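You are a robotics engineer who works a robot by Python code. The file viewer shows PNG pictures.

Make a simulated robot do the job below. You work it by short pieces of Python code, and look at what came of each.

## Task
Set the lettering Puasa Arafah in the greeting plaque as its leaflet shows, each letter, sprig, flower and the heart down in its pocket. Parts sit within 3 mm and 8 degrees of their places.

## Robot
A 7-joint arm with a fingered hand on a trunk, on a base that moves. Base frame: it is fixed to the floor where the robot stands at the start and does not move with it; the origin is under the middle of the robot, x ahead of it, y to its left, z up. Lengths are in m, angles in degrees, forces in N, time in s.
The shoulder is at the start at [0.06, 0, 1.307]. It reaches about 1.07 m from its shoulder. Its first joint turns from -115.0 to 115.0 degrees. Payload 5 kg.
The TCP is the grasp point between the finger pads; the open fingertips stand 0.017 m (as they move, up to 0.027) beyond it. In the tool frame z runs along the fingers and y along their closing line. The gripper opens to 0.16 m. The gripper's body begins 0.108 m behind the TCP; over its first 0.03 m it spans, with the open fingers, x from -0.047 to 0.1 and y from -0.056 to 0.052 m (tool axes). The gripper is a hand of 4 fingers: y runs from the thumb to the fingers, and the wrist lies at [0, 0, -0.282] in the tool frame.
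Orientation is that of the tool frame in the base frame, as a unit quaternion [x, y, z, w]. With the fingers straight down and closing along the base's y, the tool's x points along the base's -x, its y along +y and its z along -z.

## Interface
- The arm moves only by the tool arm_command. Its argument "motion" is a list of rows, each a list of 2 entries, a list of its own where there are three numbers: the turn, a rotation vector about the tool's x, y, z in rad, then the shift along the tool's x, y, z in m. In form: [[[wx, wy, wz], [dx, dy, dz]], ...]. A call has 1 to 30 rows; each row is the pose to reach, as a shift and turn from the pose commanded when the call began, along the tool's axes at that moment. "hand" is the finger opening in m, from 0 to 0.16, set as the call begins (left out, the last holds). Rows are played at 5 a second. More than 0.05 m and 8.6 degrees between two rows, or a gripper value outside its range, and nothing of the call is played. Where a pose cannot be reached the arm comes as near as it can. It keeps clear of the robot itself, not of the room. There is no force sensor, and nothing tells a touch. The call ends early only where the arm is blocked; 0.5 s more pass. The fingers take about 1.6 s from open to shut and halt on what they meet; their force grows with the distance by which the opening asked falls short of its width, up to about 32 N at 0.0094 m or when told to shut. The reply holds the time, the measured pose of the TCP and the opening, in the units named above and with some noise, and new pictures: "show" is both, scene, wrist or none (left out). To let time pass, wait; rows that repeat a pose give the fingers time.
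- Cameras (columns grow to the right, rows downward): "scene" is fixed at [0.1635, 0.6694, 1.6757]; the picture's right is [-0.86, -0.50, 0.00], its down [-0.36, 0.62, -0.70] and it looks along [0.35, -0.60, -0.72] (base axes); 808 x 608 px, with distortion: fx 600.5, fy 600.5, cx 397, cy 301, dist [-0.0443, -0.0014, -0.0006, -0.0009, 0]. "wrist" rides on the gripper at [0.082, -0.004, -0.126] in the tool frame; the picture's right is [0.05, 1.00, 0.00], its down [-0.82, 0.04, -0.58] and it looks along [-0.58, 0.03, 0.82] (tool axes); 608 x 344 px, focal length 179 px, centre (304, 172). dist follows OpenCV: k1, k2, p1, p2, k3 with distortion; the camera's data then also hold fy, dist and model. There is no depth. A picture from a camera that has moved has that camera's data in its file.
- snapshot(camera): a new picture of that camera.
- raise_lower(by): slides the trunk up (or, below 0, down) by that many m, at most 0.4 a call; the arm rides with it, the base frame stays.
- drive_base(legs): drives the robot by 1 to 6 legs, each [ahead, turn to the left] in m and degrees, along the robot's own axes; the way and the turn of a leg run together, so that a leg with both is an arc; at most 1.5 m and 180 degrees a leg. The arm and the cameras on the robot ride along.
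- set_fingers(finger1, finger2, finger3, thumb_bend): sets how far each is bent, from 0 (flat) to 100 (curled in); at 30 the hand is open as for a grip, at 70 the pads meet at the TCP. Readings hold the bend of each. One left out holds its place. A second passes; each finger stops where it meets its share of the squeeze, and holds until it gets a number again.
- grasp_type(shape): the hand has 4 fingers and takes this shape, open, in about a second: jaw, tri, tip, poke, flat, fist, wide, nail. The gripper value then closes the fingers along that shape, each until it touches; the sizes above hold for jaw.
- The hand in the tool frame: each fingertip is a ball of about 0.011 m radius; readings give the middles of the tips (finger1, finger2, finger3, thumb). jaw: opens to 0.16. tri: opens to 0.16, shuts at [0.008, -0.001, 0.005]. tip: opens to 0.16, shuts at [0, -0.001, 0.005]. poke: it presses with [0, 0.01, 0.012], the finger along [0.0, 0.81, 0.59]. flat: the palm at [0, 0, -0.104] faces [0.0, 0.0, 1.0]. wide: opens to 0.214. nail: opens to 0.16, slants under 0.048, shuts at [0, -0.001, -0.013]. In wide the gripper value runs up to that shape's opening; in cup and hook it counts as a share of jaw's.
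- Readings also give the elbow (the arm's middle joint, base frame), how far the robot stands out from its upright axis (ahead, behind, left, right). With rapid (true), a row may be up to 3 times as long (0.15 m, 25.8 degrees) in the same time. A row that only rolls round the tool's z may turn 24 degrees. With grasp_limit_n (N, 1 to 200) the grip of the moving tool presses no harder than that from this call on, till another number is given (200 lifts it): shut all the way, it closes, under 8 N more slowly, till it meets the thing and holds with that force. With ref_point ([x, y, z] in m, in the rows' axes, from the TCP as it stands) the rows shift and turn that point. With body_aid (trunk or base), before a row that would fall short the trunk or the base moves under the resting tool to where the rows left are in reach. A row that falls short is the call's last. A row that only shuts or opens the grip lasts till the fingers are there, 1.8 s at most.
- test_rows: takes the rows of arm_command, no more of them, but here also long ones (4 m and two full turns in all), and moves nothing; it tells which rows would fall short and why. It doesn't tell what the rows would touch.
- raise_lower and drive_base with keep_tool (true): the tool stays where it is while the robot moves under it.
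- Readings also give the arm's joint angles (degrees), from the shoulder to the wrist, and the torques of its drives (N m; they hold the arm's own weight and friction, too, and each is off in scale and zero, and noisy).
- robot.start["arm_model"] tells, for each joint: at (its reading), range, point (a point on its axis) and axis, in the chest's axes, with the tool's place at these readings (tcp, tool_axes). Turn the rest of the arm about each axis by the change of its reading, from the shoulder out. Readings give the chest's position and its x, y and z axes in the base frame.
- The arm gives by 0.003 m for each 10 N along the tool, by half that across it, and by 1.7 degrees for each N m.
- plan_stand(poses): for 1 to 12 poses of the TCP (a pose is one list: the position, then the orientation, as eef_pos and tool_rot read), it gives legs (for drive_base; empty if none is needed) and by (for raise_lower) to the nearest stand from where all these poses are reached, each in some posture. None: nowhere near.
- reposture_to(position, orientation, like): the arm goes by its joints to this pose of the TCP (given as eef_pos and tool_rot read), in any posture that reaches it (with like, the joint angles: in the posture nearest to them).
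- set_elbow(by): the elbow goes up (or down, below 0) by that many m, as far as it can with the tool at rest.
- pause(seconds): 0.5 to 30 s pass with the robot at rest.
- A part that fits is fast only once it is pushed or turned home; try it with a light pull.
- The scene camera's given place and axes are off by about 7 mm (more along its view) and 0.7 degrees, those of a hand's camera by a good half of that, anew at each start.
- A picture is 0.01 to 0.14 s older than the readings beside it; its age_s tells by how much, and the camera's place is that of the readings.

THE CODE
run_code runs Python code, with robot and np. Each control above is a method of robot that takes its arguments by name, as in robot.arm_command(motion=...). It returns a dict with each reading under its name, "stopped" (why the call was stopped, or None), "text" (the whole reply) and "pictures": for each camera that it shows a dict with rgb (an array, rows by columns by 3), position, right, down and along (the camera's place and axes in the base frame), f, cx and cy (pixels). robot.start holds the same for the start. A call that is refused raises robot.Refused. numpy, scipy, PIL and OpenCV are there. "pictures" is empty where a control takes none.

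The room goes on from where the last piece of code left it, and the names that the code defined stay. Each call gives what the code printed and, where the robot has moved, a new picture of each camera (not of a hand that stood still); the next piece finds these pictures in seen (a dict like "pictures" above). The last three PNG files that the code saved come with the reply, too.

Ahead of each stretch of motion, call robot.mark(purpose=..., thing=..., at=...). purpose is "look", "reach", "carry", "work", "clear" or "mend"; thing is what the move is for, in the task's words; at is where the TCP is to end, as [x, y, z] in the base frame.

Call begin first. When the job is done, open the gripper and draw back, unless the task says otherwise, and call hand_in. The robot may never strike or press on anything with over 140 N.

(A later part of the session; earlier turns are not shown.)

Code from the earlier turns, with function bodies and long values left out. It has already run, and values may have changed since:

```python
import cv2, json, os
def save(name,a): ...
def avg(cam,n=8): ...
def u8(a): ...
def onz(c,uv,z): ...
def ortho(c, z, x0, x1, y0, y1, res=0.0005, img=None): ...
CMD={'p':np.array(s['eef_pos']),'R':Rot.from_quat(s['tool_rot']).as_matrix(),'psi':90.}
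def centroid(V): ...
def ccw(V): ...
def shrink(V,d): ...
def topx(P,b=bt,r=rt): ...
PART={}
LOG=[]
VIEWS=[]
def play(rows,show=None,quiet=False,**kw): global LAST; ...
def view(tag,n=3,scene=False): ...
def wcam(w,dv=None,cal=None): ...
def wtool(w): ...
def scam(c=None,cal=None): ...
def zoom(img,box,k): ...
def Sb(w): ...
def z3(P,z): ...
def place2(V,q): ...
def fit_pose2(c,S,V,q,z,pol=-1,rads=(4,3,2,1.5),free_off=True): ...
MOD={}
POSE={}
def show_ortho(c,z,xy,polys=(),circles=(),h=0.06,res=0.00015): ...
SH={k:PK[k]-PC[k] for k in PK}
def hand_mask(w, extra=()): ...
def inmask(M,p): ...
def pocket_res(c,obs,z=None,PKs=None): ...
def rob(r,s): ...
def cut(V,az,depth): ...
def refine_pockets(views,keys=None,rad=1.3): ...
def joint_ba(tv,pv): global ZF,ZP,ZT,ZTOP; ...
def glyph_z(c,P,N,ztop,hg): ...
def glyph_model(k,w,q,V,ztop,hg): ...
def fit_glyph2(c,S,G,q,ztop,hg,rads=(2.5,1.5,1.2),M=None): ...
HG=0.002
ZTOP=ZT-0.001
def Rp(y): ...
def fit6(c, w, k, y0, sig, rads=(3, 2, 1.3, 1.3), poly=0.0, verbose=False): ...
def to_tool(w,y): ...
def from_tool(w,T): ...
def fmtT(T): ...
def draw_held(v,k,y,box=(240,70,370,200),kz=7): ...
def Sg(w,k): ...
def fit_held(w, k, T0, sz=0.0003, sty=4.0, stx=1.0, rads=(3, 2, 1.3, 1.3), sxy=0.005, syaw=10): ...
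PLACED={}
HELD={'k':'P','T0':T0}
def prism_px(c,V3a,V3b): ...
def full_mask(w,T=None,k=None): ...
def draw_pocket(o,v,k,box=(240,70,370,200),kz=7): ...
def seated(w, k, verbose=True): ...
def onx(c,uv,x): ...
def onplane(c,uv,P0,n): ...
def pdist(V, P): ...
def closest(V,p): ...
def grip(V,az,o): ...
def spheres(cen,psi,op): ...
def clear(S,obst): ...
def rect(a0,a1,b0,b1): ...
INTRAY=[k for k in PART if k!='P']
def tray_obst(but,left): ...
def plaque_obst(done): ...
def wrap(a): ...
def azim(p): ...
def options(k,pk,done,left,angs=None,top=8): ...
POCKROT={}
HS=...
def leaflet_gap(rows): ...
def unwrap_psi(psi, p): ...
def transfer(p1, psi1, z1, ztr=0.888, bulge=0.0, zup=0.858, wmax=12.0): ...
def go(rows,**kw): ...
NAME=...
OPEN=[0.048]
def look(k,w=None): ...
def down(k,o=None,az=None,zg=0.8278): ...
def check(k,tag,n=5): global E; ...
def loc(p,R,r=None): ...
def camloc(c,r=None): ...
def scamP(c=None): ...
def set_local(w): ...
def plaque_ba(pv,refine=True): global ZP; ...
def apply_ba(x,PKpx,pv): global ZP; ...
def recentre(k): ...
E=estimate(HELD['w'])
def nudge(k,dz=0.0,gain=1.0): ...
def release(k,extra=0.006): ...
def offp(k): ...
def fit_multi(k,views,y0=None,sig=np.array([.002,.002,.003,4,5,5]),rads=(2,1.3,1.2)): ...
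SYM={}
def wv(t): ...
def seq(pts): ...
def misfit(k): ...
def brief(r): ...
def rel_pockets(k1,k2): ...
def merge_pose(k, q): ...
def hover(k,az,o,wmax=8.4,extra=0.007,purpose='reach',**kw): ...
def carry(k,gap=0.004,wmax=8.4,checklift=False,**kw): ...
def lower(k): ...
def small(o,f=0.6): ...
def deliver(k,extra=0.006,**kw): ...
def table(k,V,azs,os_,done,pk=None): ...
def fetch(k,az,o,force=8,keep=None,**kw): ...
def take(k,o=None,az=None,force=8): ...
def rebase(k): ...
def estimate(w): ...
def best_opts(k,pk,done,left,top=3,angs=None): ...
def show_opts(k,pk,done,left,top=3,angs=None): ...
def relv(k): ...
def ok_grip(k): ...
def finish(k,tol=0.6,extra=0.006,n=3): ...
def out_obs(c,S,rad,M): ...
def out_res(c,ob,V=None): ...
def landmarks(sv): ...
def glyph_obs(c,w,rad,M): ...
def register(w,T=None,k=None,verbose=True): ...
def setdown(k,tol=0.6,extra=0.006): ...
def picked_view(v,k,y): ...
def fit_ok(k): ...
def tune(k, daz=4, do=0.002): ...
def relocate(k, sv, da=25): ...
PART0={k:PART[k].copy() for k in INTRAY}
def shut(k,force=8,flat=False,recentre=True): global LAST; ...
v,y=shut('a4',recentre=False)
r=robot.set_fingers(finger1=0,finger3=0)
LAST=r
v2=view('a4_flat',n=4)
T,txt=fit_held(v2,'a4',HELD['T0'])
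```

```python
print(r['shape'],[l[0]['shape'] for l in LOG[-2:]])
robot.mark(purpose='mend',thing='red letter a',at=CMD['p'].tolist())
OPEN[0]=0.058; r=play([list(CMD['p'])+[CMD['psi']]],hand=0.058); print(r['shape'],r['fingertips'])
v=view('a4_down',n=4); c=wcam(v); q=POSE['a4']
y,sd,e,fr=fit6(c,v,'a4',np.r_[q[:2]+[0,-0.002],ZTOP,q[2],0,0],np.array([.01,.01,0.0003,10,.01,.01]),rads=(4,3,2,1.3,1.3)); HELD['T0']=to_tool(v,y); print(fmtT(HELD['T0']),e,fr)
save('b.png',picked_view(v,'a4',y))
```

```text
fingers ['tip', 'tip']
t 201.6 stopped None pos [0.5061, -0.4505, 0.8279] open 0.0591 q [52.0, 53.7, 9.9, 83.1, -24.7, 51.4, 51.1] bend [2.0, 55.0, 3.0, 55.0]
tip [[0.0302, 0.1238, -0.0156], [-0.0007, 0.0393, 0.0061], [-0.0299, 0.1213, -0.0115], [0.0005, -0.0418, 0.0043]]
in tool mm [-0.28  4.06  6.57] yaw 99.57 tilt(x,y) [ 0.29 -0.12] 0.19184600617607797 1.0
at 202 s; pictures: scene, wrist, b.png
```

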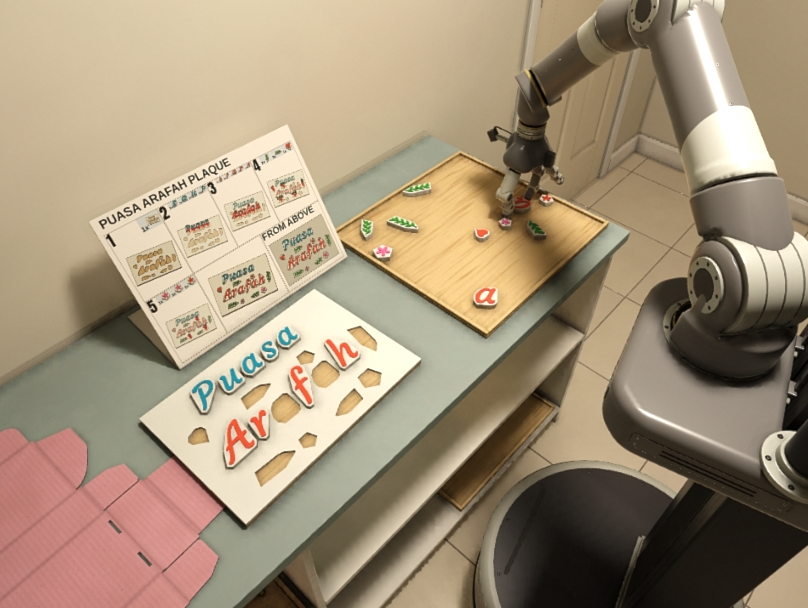

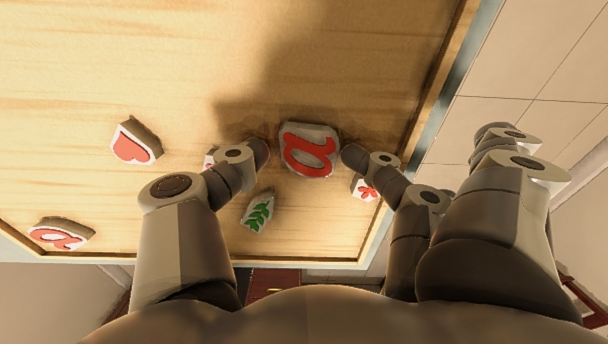

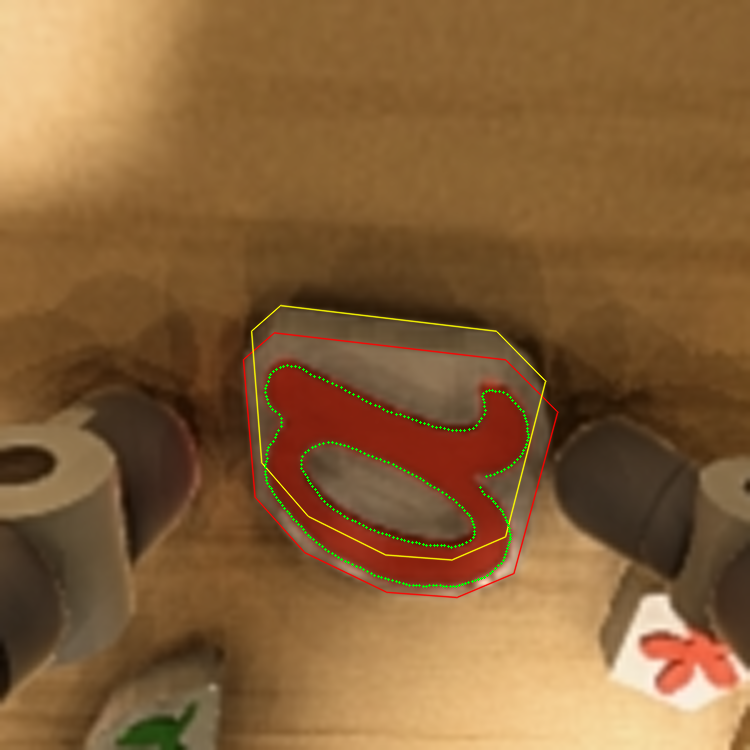

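```python
robot.mark(purpose='reach',thing='red letter a',at=CMD['p'].tolist())
v,y=shut('a4'); save('b.png',small(picked_view(v,'a4',y),0.7))
if ok_grip('a4'): rebase('a4'); deliver('a4',extra=0.005,checklift=True)
```

```text
t 203.1 stopped None pos [0.5061, -0.4506, 0.8278] open 0.044 q [52.0, 53.7, 9.9, 83.1, -24.7, 51.4, 51.1] bend [13.0, 59.0, 13.0, 59.0]
  shut: width 48.3 reads 0.044 tips [0.0, 0.0323, 0.0056] [0.0004, -0.035, 0.0041] 
   d mm [-0.29 -0.03 -0.2 ] deg [-0.06  0.13 -0.24] sd [0.13 0.04 0.21 0.39 0.3  0.19] res 0.20 ok 1.00
  rebased 346 of 342 d mm [-0.41 -0.01 -0.  ] deg [-0.   -0.   -0.25] sd [0.03 0.04 0.01 0.01 0.01 0.14] res 0.20 ok 1.00
rows 47 leaflet gap 0.111 every row is in reach psi 257 -> 530
  lifted, opening 0.044
t 213.4 stopped None pos [0.6109, 0.1785, 0.8381] open 0.0 q [18.2, 61.0, 51.8, 95.9, -75.4, 63.2, -130.2] bend [27.0, 71.0, 27.0, 70.0]
Traceback (most recent call last):
  File "code75", line 4, in <module>
    if ok_grip('a4'): rebase('a4'); deliver('a4',extra=0.005,checklift=True)
                                    ~~~~~~~^^^^^^^^^^^^^^^^^^^^^^^^^^^^^^^^^
  File "code56", line 10, in deliver
    o=carry(k,**kw); INTRAY.remove(k)
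  File "code55", line 13, in carry
    r=play(rows); assert not r['stopped'] and abs(r['opening']-w0)<0.004,'lost'
                         ^^^^^^^^^^^^^^^^^^^^^^^^^^^^^^^^^^^^^^^^^^^^^^^
AssertionError: lost
at 213 s; pictures: scene, wrist, b.png
```

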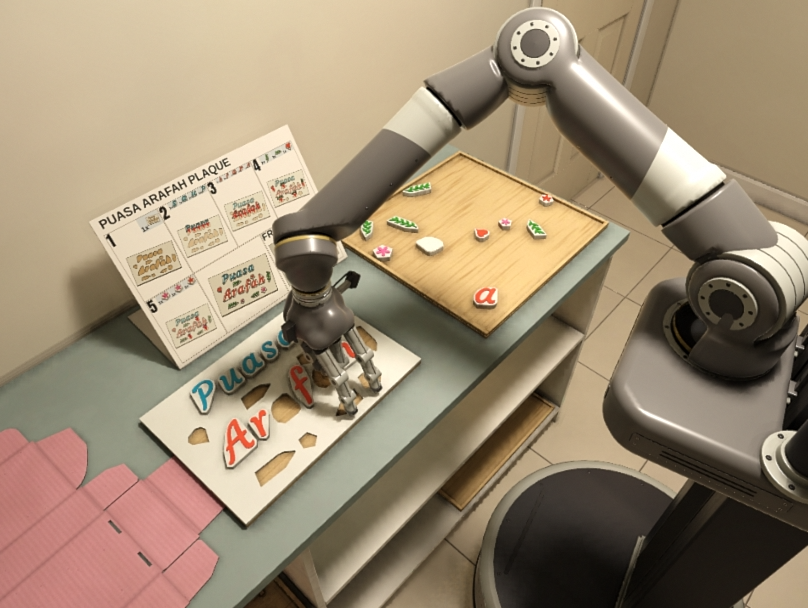

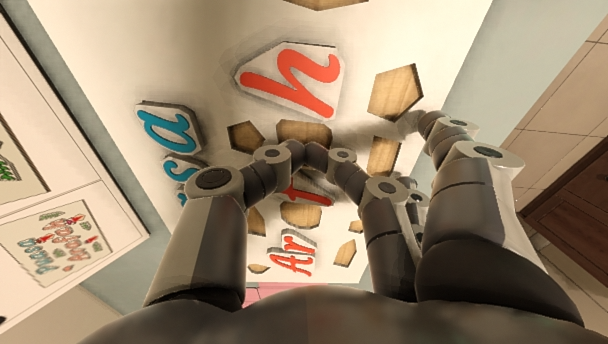

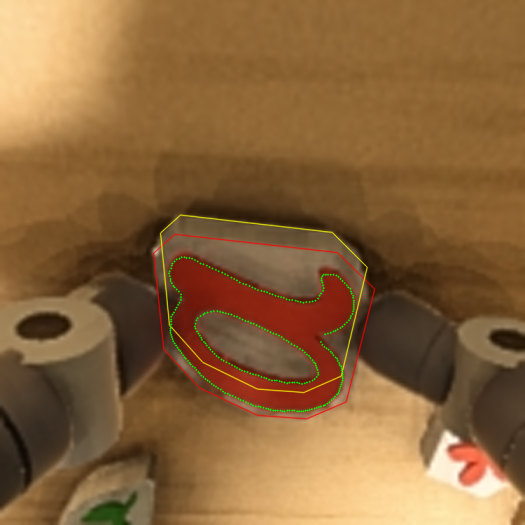

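```python
for l in LOG[-3:]: print(l[0]['t'],l[0]['eef_pos'],l[0]['opening'],l[0]['bend'],l[0]['fingertips'][1],l[0]['fingertips'][3],l[0]['joint angles'],round(l[2]))
sv=avg('scene',8)
for k in INTRAY:
    if k!='a4': q,sc_=relocate(k,sv); print(k,((q-PART0[k])*[1e3,1e3,1]).round(1),round(sc_,2),end=' | ')
ZU=ZTOP+HG; c=scam(sv); xy=onz(c,np.array([429.5,244.]),ZU)[:2]; print(xy)
MIR=ccw(MOD['a4']*[1,-1]); res_=[]
for a in range(0,360,15):
    q,off,e,fr=fit_pose2(c,Sb(sv),MIR,np.r_[xy,a],ZU,rads=(2.5,1.5,1.2)); res_.append((round(e,3),q.round(4).tolist(),round(off*1e3,2),round(fr,2)))
res_.sort(); print(res_[:5]); qU=np.array(res_[0][1])
save('a.png',np.hstack([show_ortho(c,ZU,xy,[(place2(MIR,qU),(255,0,0))],h=0.05,res=0.0002),cv2.resize(zoom(sv['rgb'],(405,222,455,272),10),(500,500))]))
```

```text
203.1 [0.5061, -0.4506, 0.8278] 0.044 [13.0, 59.0, 13.0, 59.0] [0.0, 0.0323, 0.0056] [0.0004, -0.035, 0.0041] [52.0, 53.7, 9.9, 83.1, -24.7, 51.4, 51.1] 257
207.1 [0.5427, -0.2335, 0.8876] 0.044 [27.0, 59.0, 27.0, 59.0] [0.0, 0.0323, 0.0056] [0.0004, -0.035, 0.0041] [50.3, 40.8, 31.0, 105.2, -42.7, 49.3, -6.9] 351
213.4 [0.6109, 0.1785, 0.8381] 0.0 [27.0, 71.0, 27.0, 70.0] [0.0001, 0.0071, 0.0057] [0.0, -0.0121, 0.0042] [18.2, 61.0, 51.8, 95.9, -75.4, 63.2, -130.2] 530
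heart [0. 0. 0.] 1.0 | a3 [0. 0. 0.] 0.99 | flr [0. 0. 0.] 1.0 | fls [0. 0. 0.] 1.0 | flb [0. 0. 0.] 1.0 | sp1 [ 3.6  1.6 -7. ] 0.99 | sp4 [ 0.  0. -1.] 0.99 | sp2 [0. 0. 0.] 1.0 | sp3 [0. 0. 0.] 1.0 | [ 0.61383634 -0.21645777]
[(np.float64(0.299), [0.62, -0.212, 18.0507], np.float64(0.86), np.float64(0.51)), (np.float64(0.343), [0.6145, -0.2185, 326.1923], np.float64(0.04), np.float64(1.0)), (np.float64(0.352), [0.6145, -0.2185, 326.2539], np.float64(0.04), np.float64(1.0)), (np.float64(0.371), [0.6145, -0.2185, 326.2688], np.float64(0.04), np.float64(1.0)), (np.float64(0.38), [0.6145, -0.2185, 326.2723], np.float64(0.04), np.float64(1.0))]
Traceback (most recent call last):
  File "code76", line 11, in <module>
    save('a.png',np.hstack([show_ortho(c,ZU,xy,[(place2(MIR,qU),(255,0,0))],h=0.05,res=0.0002),cv2.resize(zoom(sv['rgb'],(405,222,455,272),10),(500,500))]))
                 ~~~~~~~~~^^^^^^^^^^^^^^^^^^^^^^^^^^^^^^^^^^^^^^^^^^^^^^^^^^^^^^^^^^^^^^^^^^^^^^^^^^^^^^^^^^^^^^^^^^^^^^^^^^^^^^^^^^^^^^^^^^^^^^^^^^^^^^^^^
ValueError: all the input array dimensions except for the concatenation axis must match exactly, but along dimension 0, the array at index 0 has size 501 and the array at index 1 has size 500
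at 213 s; pictures: none, as the robot has not moved
```

```python
import inspect, types, time
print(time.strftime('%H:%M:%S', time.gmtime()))
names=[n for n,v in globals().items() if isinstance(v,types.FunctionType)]
print(names)
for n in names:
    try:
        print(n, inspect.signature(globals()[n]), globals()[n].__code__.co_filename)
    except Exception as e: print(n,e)
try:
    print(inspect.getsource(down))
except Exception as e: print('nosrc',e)
print(CMD, OPEN, INTRAY, PLACED)
```

```text
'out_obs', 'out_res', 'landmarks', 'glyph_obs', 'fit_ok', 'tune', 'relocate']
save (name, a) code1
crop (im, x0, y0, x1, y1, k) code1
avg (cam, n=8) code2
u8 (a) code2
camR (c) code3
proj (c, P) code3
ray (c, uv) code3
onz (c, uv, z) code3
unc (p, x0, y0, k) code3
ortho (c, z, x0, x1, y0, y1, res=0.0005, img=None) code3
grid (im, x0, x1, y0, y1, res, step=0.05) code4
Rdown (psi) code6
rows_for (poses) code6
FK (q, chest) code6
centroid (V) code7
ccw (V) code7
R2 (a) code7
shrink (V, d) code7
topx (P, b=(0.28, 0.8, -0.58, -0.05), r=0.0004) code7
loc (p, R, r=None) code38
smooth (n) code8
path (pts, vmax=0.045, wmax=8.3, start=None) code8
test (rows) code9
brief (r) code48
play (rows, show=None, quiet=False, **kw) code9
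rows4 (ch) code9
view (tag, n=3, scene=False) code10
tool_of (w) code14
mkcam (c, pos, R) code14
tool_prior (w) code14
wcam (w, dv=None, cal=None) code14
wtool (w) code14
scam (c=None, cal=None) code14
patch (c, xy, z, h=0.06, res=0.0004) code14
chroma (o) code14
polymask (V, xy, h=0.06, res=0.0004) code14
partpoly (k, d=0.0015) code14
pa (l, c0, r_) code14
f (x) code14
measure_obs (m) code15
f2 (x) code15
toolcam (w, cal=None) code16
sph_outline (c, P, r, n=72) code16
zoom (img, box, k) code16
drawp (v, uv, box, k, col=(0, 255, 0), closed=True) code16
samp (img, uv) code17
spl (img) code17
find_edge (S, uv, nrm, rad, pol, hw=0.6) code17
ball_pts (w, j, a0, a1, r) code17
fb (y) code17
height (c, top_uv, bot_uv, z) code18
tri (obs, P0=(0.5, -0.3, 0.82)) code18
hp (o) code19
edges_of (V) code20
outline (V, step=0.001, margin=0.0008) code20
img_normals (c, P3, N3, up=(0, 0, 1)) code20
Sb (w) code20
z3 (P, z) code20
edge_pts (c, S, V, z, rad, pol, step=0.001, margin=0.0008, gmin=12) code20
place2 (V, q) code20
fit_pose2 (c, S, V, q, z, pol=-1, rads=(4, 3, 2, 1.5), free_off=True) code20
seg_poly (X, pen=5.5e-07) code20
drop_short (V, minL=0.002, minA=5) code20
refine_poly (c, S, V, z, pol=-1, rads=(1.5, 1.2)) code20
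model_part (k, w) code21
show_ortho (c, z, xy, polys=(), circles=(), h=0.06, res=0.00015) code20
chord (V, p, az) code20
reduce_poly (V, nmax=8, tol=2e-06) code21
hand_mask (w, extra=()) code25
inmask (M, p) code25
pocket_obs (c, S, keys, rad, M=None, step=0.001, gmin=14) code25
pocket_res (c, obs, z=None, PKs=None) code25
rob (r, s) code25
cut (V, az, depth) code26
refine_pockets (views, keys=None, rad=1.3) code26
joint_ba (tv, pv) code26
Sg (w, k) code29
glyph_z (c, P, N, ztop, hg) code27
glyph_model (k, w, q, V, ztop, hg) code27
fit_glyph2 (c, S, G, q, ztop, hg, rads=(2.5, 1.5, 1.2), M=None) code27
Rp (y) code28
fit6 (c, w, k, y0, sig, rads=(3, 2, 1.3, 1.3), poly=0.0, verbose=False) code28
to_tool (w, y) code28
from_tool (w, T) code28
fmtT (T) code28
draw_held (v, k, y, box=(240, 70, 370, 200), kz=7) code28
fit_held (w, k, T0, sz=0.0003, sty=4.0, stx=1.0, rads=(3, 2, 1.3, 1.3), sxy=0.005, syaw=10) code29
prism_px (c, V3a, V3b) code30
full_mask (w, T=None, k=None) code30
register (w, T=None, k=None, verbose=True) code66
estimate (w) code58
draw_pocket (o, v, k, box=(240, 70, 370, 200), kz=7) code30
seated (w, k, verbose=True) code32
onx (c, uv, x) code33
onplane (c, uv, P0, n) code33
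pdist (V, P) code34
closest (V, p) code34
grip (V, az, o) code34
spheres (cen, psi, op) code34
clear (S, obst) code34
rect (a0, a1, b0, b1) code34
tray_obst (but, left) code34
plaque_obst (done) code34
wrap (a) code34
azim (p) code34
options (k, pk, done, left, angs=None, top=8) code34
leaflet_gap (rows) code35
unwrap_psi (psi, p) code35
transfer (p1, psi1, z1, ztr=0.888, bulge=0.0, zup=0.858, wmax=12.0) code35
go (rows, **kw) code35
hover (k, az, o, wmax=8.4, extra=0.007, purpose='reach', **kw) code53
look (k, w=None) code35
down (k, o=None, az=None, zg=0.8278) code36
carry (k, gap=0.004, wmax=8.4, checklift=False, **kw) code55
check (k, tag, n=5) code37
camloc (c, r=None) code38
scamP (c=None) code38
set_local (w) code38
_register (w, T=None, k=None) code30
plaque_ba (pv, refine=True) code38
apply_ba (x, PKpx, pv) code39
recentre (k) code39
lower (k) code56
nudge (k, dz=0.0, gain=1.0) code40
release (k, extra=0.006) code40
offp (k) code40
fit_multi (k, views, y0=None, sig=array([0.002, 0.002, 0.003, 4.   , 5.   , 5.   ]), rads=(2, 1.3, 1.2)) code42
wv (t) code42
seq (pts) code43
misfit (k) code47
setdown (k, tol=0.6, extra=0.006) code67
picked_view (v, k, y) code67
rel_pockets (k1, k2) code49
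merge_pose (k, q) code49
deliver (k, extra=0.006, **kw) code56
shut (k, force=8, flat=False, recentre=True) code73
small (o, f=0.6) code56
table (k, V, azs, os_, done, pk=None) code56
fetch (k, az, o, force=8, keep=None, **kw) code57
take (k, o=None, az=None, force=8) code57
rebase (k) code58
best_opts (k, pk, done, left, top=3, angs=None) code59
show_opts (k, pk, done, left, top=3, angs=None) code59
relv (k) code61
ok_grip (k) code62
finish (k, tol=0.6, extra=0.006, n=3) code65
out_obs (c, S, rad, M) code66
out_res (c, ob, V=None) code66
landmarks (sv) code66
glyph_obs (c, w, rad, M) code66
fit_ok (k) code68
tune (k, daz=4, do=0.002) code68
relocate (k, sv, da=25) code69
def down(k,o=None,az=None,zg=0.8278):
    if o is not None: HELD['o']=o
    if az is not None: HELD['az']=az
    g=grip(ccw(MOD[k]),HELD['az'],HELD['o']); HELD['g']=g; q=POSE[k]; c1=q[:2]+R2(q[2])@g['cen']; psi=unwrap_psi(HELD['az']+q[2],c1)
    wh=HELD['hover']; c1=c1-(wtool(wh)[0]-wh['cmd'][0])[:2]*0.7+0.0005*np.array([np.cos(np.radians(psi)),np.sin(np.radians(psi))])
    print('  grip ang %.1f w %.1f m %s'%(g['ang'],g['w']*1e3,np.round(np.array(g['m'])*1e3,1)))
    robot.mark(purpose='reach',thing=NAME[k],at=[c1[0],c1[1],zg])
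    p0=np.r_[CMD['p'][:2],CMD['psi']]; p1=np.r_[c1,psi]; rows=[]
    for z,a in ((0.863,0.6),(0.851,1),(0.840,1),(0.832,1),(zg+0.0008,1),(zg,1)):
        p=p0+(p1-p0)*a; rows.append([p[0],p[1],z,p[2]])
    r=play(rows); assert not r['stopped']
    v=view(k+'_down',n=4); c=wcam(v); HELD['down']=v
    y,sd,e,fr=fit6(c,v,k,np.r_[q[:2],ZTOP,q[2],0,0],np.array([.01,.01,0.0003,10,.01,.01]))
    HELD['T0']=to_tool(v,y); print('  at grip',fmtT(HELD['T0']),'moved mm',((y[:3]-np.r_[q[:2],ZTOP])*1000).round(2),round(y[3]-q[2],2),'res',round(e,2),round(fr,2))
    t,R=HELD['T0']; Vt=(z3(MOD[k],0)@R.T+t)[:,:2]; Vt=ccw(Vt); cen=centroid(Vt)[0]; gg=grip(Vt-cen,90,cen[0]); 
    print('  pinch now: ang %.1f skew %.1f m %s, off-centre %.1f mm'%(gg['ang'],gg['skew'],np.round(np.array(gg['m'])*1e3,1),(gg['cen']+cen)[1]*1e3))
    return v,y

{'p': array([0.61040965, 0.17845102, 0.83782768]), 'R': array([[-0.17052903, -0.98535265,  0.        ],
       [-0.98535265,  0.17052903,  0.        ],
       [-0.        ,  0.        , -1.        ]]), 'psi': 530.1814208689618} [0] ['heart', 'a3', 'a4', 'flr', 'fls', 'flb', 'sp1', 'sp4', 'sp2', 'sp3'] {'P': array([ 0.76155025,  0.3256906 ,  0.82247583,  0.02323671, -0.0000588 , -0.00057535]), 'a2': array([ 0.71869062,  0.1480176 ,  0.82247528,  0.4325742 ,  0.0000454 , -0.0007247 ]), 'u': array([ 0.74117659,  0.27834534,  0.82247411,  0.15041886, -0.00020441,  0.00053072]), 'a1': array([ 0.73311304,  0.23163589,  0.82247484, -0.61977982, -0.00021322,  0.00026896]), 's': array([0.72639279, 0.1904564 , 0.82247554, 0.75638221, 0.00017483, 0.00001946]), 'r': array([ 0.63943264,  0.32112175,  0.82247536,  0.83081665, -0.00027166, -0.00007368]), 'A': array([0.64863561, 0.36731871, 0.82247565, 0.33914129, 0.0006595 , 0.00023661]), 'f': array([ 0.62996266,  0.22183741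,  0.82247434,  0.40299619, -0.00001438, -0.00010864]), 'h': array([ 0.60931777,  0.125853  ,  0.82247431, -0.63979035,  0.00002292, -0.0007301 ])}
at 213 s; pictures: none, as the robot has not moved
```

```python
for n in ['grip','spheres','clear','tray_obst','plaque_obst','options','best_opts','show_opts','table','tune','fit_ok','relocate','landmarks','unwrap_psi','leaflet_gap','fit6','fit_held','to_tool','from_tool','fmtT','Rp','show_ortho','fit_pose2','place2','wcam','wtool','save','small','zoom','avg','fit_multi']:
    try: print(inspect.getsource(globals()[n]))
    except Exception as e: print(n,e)
for k in INTRAY: print(k,NAME[k],np.round(ccw(MOD[k])*1e3,1).tolist(), PART.get(k), POSE.get(k))
```

```text
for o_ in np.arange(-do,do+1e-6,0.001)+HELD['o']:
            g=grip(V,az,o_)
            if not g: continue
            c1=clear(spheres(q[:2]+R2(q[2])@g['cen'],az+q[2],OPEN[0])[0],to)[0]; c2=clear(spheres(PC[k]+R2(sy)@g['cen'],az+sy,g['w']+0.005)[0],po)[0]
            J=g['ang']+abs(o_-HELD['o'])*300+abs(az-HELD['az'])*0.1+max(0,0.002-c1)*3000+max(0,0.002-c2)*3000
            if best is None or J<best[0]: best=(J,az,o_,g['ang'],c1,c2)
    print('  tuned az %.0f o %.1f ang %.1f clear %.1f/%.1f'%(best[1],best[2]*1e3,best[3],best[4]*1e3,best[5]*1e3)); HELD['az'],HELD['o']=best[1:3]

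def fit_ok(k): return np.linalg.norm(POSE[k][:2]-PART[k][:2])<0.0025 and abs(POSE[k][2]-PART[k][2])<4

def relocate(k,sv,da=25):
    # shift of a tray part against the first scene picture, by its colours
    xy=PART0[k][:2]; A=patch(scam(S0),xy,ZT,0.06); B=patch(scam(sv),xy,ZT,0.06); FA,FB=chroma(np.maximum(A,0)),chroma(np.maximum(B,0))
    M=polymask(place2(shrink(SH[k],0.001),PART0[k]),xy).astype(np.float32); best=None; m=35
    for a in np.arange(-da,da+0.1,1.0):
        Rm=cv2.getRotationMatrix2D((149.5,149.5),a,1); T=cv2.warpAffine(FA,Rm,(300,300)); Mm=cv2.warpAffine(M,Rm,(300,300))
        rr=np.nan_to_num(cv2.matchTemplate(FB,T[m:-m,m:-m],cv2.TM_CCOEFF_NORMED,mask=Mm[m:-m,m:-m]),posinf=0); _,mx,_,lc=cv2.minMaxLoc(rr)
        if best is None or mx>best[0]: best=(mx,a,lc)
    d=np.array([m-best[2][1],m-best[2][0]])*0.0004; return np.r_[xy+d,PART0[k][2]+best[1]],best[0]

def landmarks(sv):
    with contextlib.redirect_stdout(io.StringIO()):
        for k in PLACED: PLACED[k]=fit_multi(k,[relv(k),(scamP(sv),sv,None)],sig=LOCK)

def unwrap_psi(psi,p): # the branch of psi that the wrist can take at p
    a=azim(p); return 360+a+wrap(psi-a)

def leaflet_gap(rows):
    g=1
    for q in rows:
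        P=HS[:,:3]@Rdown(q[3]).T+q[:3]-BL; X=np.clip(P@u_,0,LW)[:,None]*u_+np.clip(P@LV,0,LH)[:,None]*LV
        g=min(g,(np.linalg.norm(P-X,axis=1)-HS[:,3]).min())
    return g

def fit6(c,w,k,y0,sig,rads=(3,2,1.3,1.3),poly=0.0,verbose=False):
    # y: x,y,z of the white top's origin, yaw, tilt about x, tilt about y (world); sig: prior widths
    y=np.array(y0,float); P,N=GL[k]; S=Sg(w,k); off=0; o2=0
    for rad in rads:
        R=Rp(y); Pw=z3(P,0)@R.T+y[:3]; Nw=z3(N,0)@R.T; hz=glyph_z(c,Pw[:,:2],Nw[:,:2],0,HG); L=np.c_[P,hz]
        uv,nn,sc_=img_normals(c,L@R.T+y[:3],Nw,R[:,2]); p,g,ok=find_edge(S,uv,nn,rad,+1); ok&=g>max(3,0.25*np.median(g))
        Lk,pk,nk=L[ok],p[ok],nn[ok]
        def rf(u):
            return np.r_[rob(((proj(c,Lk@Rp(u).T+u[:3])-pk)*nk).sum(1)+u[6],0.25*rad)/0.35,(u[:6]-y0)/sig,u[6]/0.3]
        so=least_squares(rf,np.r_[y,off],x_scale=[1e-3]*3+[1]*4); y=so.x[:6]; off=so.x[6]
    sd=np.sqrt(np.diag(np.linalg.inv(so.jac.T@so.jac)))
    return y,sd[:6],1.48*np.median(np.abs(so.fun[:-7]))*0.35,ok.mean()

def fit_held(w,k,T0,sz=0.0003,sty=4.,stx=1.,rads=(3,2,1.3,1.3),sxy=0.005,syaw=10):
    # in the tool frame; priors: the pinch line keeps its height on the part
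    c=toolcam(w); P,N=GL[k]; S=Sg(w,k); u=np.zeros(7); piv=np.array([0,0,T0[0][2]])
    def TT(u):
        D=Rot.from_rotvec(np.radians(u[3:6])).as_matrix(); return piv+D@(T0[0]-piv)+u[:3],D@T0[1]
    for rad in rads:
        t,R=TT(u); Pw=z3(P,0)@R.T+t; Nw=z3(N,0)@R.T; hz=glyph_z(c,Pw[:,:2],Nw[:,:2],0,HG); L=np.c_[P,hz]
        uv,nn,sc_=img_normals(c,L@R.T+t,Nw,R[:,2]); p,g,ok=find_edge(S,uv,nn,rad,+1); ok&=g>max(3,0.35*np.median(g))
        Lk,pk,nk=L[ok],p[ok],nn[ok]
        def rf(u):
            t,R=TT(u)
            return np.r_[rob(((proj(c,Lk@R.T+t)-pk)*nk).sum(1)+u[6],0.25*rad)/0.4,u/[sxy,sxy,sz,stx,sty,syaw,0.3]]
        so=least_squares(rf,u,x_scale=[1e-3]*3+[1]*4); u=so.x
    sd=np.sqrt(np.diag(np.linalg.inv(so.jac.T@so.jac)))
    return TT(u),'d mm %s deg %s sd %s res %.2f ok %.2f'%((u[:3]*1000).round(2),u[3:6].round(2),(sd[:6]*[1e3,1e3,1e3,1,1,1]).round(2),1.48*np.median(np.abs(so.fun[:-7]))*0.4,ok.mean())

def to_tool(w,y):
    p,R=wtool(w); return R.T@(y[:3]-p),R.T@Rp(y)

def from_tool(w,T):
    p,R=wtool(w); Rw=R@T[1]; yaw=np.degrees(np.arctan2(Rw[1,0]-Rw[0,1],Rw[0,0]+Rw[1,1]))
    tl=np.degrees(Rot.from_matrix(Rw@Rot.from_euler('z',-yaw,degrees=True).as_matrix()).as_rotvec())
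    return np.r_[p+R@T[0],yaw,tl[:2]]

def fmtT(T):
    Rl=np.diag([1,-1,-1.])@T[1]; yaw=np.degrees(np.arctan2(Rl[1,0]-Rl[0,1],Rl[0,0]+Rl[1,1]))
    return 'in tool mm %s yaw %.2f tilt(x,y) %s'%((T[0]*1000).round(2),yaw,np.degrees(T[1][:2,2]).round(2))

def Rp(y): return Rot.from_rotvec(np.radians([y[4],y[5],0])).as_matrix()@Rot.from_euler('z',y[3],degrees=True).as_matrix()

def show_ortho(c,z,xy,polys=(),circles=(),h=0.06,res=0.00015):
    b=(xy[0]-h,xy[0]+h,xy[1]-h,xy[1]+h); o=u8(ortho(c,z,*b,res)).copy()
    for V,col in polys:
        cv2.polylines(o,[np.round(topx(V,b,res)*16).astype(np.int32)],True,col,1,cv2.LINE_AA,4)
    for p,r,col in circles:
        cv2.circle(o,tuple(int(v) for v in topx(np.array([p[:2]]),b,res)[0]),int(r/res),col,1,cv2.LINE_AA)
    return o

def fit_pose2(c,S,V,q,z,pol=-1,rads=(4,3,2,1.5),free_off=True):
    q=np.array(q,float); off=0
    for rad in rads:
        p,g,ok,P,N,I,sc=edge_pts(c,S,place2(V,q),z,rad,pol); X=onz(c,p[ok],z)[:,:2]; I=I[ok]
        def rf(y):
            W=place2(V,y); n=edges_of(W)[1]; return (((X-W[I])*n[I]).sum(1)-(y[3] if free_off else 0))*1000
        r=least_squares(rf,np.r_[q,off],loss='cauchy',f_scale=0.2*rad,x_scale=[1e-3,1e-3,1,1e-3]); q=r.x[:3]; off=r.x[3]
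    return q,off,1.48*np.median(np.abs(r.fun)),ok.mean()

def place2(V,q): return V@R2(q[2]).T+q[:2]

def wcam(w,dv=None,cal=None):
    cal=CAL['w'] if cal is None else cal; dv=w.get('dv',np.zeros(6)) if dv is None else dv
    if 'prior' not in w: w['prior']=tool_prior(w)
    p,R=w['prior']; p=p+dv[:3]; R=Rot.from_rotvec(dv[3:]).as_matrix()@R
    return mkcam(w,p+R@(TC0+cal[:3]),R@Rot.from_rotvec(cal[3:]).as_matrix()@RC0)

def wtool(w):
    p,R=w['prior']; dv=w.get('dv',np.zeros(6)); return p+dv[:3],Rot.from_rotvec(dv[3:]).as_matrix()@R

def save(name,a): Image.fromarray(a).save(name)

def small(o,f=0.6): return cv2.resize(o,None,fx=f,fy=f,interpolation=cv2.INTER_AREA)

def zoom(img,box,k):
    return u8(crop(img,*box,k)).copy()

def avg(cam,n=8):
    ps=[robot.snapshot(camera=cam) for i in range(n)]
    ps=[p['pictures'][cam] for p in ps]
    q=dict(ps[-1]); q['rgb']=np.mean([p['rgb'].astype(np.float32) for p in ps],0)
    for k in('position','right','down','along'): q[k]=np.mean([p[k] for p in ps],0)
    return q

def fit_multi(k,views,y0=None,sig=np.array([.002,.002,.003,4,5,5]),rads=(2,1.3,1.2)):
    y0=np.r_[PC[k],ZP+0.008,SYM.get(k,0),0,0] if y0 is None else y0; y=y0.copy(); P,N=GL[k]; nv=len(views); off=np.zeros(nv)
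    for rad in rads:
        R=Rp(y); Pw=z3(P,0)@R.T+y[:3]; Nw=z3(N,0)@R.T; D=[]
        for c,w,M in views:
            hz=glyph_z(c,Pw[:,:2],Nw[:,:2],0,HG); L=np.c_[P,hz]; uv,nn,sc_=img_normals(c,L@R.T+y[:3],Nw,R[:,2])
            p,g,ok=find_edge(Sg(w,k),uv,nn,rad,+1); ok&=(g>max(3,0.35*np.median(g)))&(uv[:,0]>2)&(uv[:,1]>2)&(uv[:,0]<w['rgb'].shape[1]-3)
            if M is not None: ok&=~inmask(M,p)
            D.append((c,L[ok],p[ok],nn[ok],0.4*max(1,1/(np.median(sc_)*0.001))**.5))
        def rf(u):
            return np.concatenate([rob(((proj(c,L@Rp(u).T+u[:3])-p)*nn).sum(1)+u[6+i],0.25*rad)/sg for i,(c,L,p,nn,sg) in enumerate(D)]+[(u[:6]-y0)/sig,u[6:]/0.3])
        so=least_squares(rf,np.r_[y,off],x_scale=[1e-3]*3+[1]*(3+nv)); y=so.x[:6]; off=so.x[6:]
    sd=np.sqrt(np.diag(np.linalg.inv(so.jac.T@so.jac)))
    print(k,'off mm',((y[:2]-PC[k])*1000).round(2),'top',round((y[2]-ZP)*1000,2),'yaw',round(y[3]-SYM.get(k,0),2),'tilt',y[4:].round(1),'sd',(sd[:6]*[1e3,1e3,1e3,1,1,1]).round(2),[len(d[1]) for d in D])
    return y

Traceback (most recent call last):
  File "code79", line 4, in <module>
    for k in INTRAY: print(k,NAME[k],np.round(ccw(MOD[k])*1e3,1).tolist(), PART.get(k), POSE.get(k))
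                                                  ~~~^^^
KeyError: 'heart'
at 213 s; pictures: none, as the robot has not moved
```

```python
for k in INTRAY: print(k,NAME[k],np.round(ccw(MOD.get(k,SH[k]))*1e3,1).tolist(), PART.get(k), POSE.get(k))
print(SYM, POCKROT)
```

```text
heart heart [[14.1, 10.3], [7.0, 17.3], [-3.2, 16.3], [-22.7, -1.7], [-0.2, -16.8], [10.1, -15.9], [15.7, -7.8]] [  0.53457052  -0.31038766 164.        ] None
a3 red letter a [[-19.4, 23.1], [-26.5, -9.6], [-17.9, -18.5], [16.8, -27.0], [22.6, -22.2], [25.3, 2.3], [19.0, 14.2], [5.8, 24.9], [-7.2, 28.2]] [  0.44274865  -0.13677227 -54.        ] None
a4 red letter a [[-7.7, 27.7], [-18.3, 23.5], [-26.2, -8.0], [-18.2, -17.9], [16.6, -26.6], [22.1, -22.9], [25.2, 1.8], [18.6, 14.2], [5.1, 24.9]] [ 0.50626878 -0.45112275 94.        ] [ 0.50587868 -0.45121056 87.37438722]
flr red flower [[-2.6, 17.8], [-17.7, 2.9], [-8.6, -15.8], [12.5, -12.9], [16.2, 7.8]] [   0.45699679   -0.50390682 -136.        ] None
fls small pink flower [[-2.4, 16.0], [-15.9, 2.7], [-7.3, -14.6], [11.2, -11.4], [14.6, 7.4]] [ 0.50424514 -0.37242571 -8.        ] None
flb large pink flower [[20.5, 10.2], [-3.6, 22.8], [-22.5, 3.6], [-11.0, -20.2], [16.0, -16.5]] [  0.69084858  -0.14730488 138.        ] None
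sp1 sprig [[-14.6, -4.7], [-8.0, -35.0], [7.4, -21.7], [11.9, -12.4], [17.1, 18.4], [-7.9, 31.0]] [ 0.43811574 -0.38617017 59.        ] None
sp4 sprig [[-8.5, 21.5], [-12.6, 11.7], [-15.9, -19.5], [10.1, -30.5], [14.1, 6.4], [5.4, 35.6]] [ 0.76320188 -0.19830648 30.        ] None
sp2 sprig [[-6.9, 17.3], [-39.5, 16.5], [-29.1, -1.6], [-22.5, -6.6], [21.4, -22.3], [38.5, 0.0]] [   0.73834462   -0.38747167 -108.        ] None
sp3 sprig [[-16.5, -8.5], [-12.0, -41.4], [3.9, -29.6], [9.3, -20.1], [20.0, 23.8], [-4.2, 38.2]] [  0.70317403  -0.25382616 -76.        ] None
{} {('sp1', 'sp4'): np.float64(-175.99044961442496), ('sp4', 'sp1'): np.float64(175.99044961442496), ('sp2', 'sp3'): np.float64(96.33637554481254), ('sp3', 'sp2'): np.float64(-96.33637554481254)}
at 213 s; pictures: none, as the robot has not moved
```

```python
sv=avg('scene',8)
save('a.png',u8(sv['rgb']))
MIR=ccw(MOD['a4']*[1,-1]); qM=np.array([0.6145,-0.2185,326.2])
c=scam(sv)
b=(0.38,0.85,-0.58,-0.05)
o=u8(ortho(c,ZTOP,*b,0.0005)).copy()
cv2.polylines(o,[np.round(topx(place2(MIR,qM),b,0.0005)*16).astype(np.int32)],True,(255,0,0),1,cv2.LINE_AA,4)
for k in INTRAY:
    if k=='a4': continue
    cv2.polylines(o,[np.round(topx(place2(SH[k],PART[k]),b,0.0005)*16).astype(np.int32)],True,(0,255,0),1,cv2.LINE_AA,4)
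save('b.png',o)
print([ (v['tag']) for v in VIEWS[-12:]])
```

```text
['h_shut', 'h_pre', 'h_set', 'h_adj', 'h_rel', 'a4_hover', 'a4_down', 'a4_shut', 'a4_shut', 'a4_flat', 'a4_down', 'a4_shut']
at 213 s; pictures: a.png, b.png
```

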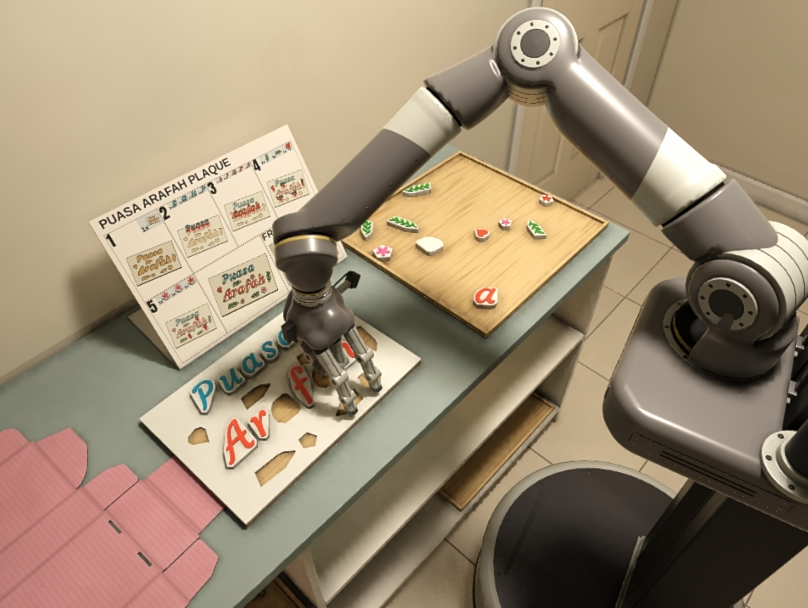

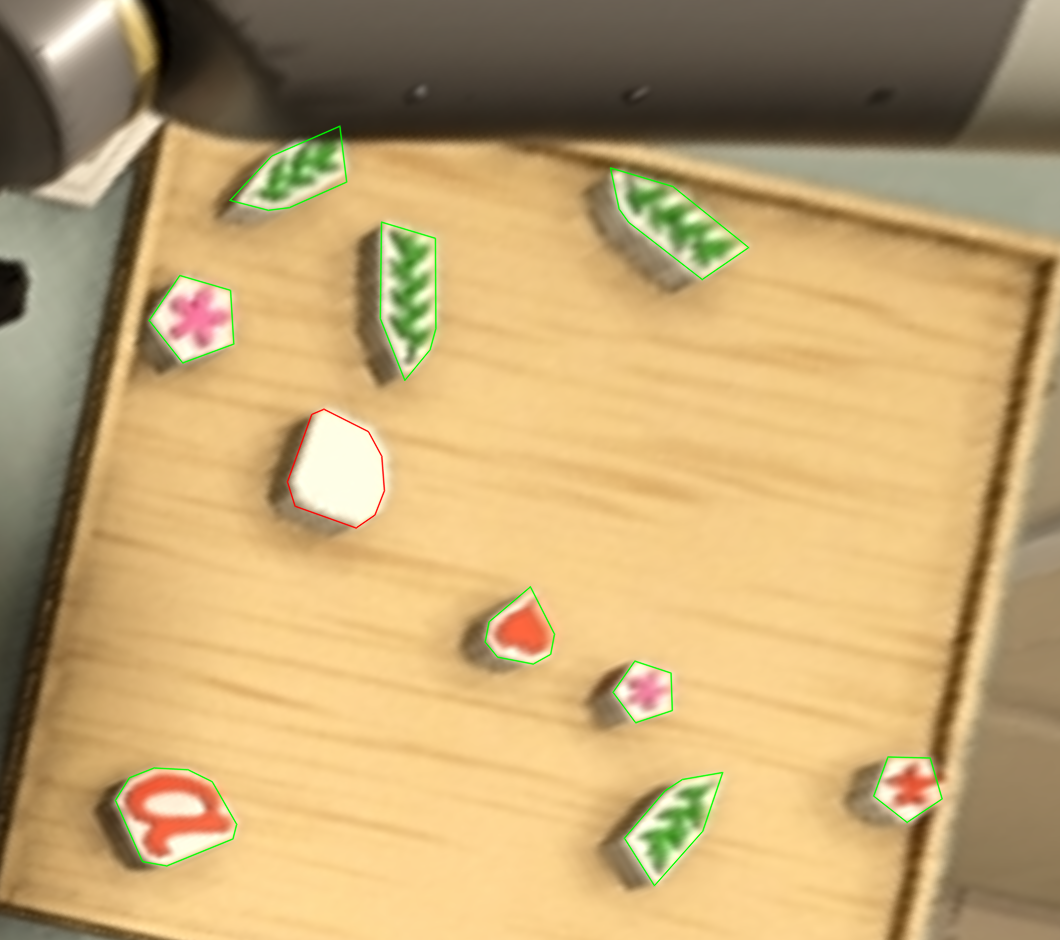

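```python
for v in VIEWS:
    t=v['tag']; rd=v['read']
    if any(t.endswith(s) for s in ('_down','_shut','_set','_flat')) and t.split('_')[0] in ('s','r','A','f','h','a4'):
        ft=np.array(rd['fingertips'])
        print(t,'t',rd['t'],'cmdz %.4f eef %.4f est %.4f'%(v['cmd'][0][2],rd['eef_pos'][2],wtool(v)[0][2] if 'prior' in v else 0),'op',rd['opening'],'f2',ft[1],'th',ft[3],'f1',ft[0],'bend',rd['bend'])
print(LAST['text'])
print(HS)
```

```text
s_down t 109.1 cmdz 0.8278 eef 0.8268 est 0.8270 op 0.0533 f2 [0.0001 0.0368 0.0065] th [-0.0004 -0.0405  0.0042] f1 [ 0.03    0.1245 -0.0151] bend [2.0, 57.0, 2.0, 57.0]
s_shut t 110.4 cmdz 0.8278 eef 0.8269 est 0.8271 op 0.0425 f2 [0.0002 0.0315 0.0057] th [-0.0004 -0.0342  0.0042] f1 [ 0.0295  0.1124 -0.0054] bend [12.0, 60.0, 12.0, 59.0]
s_set t 119.3 cmdz 0.8340 eef 0.8333 est 0.8330 op 0.0425 f2 [0.0002 0.0315 0.0057] th [-0.0004 -0.0342  0.0042] f1 [0.0296 0.0954 0.0043] bend [27.0, 60.0, 27.0, 59.0]
r_down t 127.3 cmdz 0.8278 eef 0.8279 est 0.8276 op 0.0428 f2 [0.0004 0.0318 0.0061] th [-0.0007 -0.0342  0.0039] f1 [ 0.0301  0.1227 -0.0129] bend [2.0, 59.0, 1.0, 59.0]
r_shut t 128.6 cmdz 0.8278 eef 0.8280 est 0.8277 op 0.032 f2 [0.0005 0.0264 0.0059] th [ 0.     -0.0284  0.0042] f1 [ 0.0302  0.1066 -0.0016] bend [15.0, 62.0, 12.0, 62.0]
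r_set t 135.7 cmdz 0.8350 eef 0.8337 est 0.8339 op 0.0317 f2 [0.0005 0.0264 0.0059] th [ 0.     -0.0284  0.0042] f1 [0.0297 0.1001 0.0027] bend [22.0, 62.0, 26.0, 62.0]
A_down t 145.9 cmdz 0.8278 eef 0.8269 est 0.8273 op 0.0587 f2 [-0.0008  0.0402  0.0076] th [ 0.0005 -0.0414  0.0029] f1 [ 0.0301  0.1246 -0.0144] bend [2.0, 55.0, 2.0, 55.0]
A_shut t 147.2 cmdz 0.8278 eef 0.8268 est 0.8272 op 0.0467 f2 [0.0007 0.0342 0.0061] th [-0.0007 -0.0355  0.0039] f1 [ 0.0303  0.1123 -0.0062] bend [12.0, 58.0, 11.0, 58.0]
A_set t 155.6 cmdz 0.8349 eef 0.8334 est 0.8331 op 0.0464 f2 [-0.0001  0.0333  0.0062] th [-0.0007 -0.0355  0.0039] f1 [0.0309 0.0946 0.0045] bend [27.0, 59.0, 24.0, 58.0]
f_down t 164.7 cmdz 0.8278 eef 0.8268 est 0.8273 op 0.0403 f2 [-0.0003  0.0306  0.0071] th [-0.0004 -0.0327  0.0042] f1 [ 0.0301  0.1248 -0.0151] bend [1.0, 60.0, 2.0, 59.0]
f_shut t 166.0 cmdz 0.8278 eef 0.8268 est 0.8273 op 0.0309 f2 [-0.0005  0.0231  0.0056] th [ 0.0001 -0.0284  0.004 ] f1 [ 0.0299  0.1136 -0.0059] bend [11.0, 64.0, 11.0, 62.0]
f_set t 173.4 cmdz 0.8342 eef 0.8337 est 0.8334 op 0.0293 f2 [-0.0003  0.0242  0.006 ] th [ 0.0003 -0.0269  0.0039] f1 [0.0299 0.0943 0.0049] bend [27.0, 63.0, 27.0, 62.0]
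h_down t 181.0 cmdz 0.8278 eef 0.8272 est 0.8272 op 0.0498 f2 [-0.0001  0.0349  0.0063] th [-0.0003 -0.0364  0.0042] f1 [ 0.0301  0.1242 -0.0145] bend [2.0, 58.0, 1.0, 58.0]
h_shut t 182.5 cmdz 0.8278 eef 0.8272 est 0.8272 op 0.0387 f2 [-0.0001  0.0294  0.0061] th [ 0.     -0.031   0.0045] f1 [ 0.0305  0.1102 -0.0029] bend [15.0, 61.0, 15.0, 60.0]
h_set t 188.6 cmdz 0.8336 eef 0.8324 est 0.8337 op 0.0387 f2 [-0.0001  0.0294  0.0061] th [ 0.     -0.031   0.0045] f1 [0.0298 0.0953 0.0033] bend [27.0, 61.0, 28.0, 60.0]
a4_down t 196.7 cmdz 0.8278 eef 0.8271 est 0.8274 op 0.0551 f2 [0.     0.0377 0.006 ] th [ 0.0008 -0.0406  0.0035] f1 [ 0.0301  0.1252 -0.0157] bend [1.0, 56.0, 1.0, 56.0]
a4_shut t 198.0 cmdz 0.8278 eef 0.8295 est 0.8288 op 0.1505 f2 [0.0001 0.0336 0.0089] th [ 0.     -0.0339  0.0076] f1 [ 0.0296  0.1267 -0.0174] bend [0.0, 57.0, 0.0, 63.0]
a4_shut t 198.9 cmdz 0.8278 eef 0.8283 est 0.8280 op 0.0322 f2 [0.0002 0.0346 0.0075] th [ 0.0001 -0.0309  0.0064] f1 [ 0.0303  0.112  -0.0046] bend [12.0, 58.0, 15.0, 63.0]
a4_flat t 199.8 cmdz 0.8278 eef 0.8282 est 0.8279 op 0.1375 f2 [0.0009 0.0354 0.0087] th [ 0.0001 -0.0309  0.0064] f1 [ 0.0307  0.1176 -0.0088] bend [8.0, 57.0, 14.0, 63.0]
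a4_down t 201.6 cmdz 0.8278 eef 0.8279 est 0.8275 op 0.0591 f2 [-0.0007  0.0393  0.0061] th [ 0.0005 -0.0418  0.0043] f1 [ 0.0302  0.1238 -0.0156] bend [2.0, 55.0, 3.0, 55.0]
a4_shut t 203.1 cmdz 0.8278 eef 0.8278 est 0.8275 op 0.044 f2 [0.     0.0323 0.0056] th [ 0.0004 -0.035   0.0041] f1 [ 0.0308  0.112  -0.0052] bend [13.0, 59.0, 13.0, 59.0]
t: 213.4
eef_pos: [0.6109, 0.1785, 0.8381]
tool_rot: [-0.644, 0.765, 0.0, 0.001]
opening: 0.0
shape: tip
bend: [27.0, 71.0, 27.0, 70.0]
fingertips: [[0.0301, 0.094, 0.0049], [0.0001, 0.0071, 0.0057], [-0.0303, 0.0942, 0.0053], [0.0, -0.0121, 0.0042]]
joint angles: [18.2, 61.0, 51.8, 95.9, -75.4, 63.2, -130.2]
joint torques: [0.88, -26.52, 11.28, -6.14, 0.18, 0.11, 0.43]
elbow: [0.4023, -0.0796, 1.3342]
joints allow a turn about the tool's z of: [360.0, -40.0]
trunk travel left (down, up): [-0.776, 0.214]
robot x, y, heading: [0.0019, -0.0003, -0.1]
stands out: [0.682, 0.302, 0.345, 0.345]
chest position: [0.0001, 0.0004, 1.1668]
chest axes: [[1.0, 0.0, -0.0001], [0.0, 1.0, -0.0001], [0.0001, 0.0001, 1.0]]
[[ 0.03   0.124 -0.015  0.011]
 [-0.03   0.124 -0.015  0.011]
 [ 0.03   0.099  0.003  0.011]
 [-0.03   0.099  0.003  0.011]
 [ 0.03   0.09  -0.05   0.014]
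 [-0.03   0.09  -0.05   0.014]
 [ 0.    -0.075 -0.055  0.017]
 [ 0.    -0.05   0.004  0.013]
 [ 0.     0.05   0.006  0.011]
 [ 0.085  0.    -0.125  0.022]
 [-0.06   0.    -0.13   0.022]
 [ 0.     0.    -0.14   0.062]
 [ 0.     0.    -0.28   0.065]]
at 213 s; pictures: none, as the robot has not moved
```

```python
down.__defaults__=(None,None,0.8264)
def lower(k,tips=0.0009):
    rad=CMD['p'][:2]-[0.06,0]; rad/=np.linalg.norm(rad)
    x_,y_=CMD['p'][:2]+E['d']-0.0002*rad; ps=CMD['psi']+E['dpsi']; z0=CMD['p'][2]; z1=z0-(E['tips']-tips)
    dz=z0-z1; rows=[[x_,y_,z0-dz*0.25,ps],[x_,y_,z0-dz*0.65,ps],[x_,y_,z1,ps]] if dz>0.002 else [[x_,y_,z1,ps]]
    r=play(rows,quiet=True); assert not r['stopped']
    return check(k,'_set',n=4)
PART['sp4']=PART0['sp4'].copy()
show_opts('a3','a3',list(PLACED),INTRAY,top=4)
table('a3',shrink(SH['a3'],0.0003),[165,168,171,174],[-0.002,0,0.002],list(PLACED))
print(PART['a3'],PART0['a3'],relocate('a3',sv))
```

```text
a3>a3 c0.9 a-54 az171 o0 ang4 w48 m13/6 rel 136>145 clr 13rim 13f 15rim 50
  a3>a3 c3.8 a-54 az132 o0 ang7 w61 m0/1 rel 97>106 clr 7rim 1f 17rim 25A
  a3>a3 c3.9 a-54 az351 o0 ang4 w48 m6/13 rel -43>-34 clr 12rim 11f 50 -5u
  a3>a3 c4.8 a-54 az309 o0 ang2 w61 m4/0 rel -85>-76 clr 6rim 1f 6rim -4a1
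165 o-2 ang 12 sk 3 w48 m15/9 c16/19/50 | o+0 ang 12 sk 3 w48 m16/11 c16/17/50 | o+2 ang 12 sk 3 w49 m14/12 c15/15/50
168 o-2 ang  7 sk 1 w48 m16/7 c16/17/50 | o+0 ang  7 sk 1 w48 m15/9 c14/15/50 | o+2 ang  7 sk 1 w48 m13/11 c13/13/50
171 o-2 ang  3 sk 0 w48 m15/5 c14/15/50 | o+0 ang  3 sk 0 w48 m13/7 c13/13/50 | o+2 ang  3 sk 0 w48 m11/9 c11/11/50
174 o-2 ang  8 sk 1 w48 m13/3 c12/13/50 | o+0 ang  8 sk 1 w48 m11/5 c11/11/50 | o+2 ang  8 sk 1 w48 m9/7 c10/9/50
[  0.44274865  -0.13677227 -54.        ] [  0.44274865  -0.13677227 -54.        ] (array([  0.44274865,  -0.13677227, -54.        ]), 0.993644118309021)
at 213 s; pictures: none, as the robot has not moved
```

```python
w=fetch('a3',171,0.0)
landmarks(avg('scene',4)); print(fit_ok('a3')); tune('a3')
```

```text
rows 14 leaflet gap 0.15 every row is in reach psi 530 -> 477
t 217.2 stopped None pos [0.4419, -0.1373, 0.8727] open 0.0547 q [65.7, 39.4, 52.1, 129.1, -65.9, 43.7, -101.3] bend [2.0, 56.0, 2.0, 56.0]
a3 pose [  0.4429  -0.1381 -53.5141] vs scene mm [ 0.1 -1.3] clearance 0.35 res 0.16 0.14 n 9
  normals [-104.  -52.   -6.   28.   51.   74.  110.  167. -137.] len [35.9  7.3 24.4 13.7 15.9 12.9 13.4 33.4 11.6]
  grip ang 3.5 skew 0.0 w 48.1 m [12.8  6.7] open 55.2 clear (np.float64(0.012605083416022457), 'rim') spare (np.float64(0.013209041954590344), 'rim')
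True
  tuned az 171 o 0.0 ang 3.5 clear 12.6/12.8
at 217 s; pictures: scene, wrist, a.png
```

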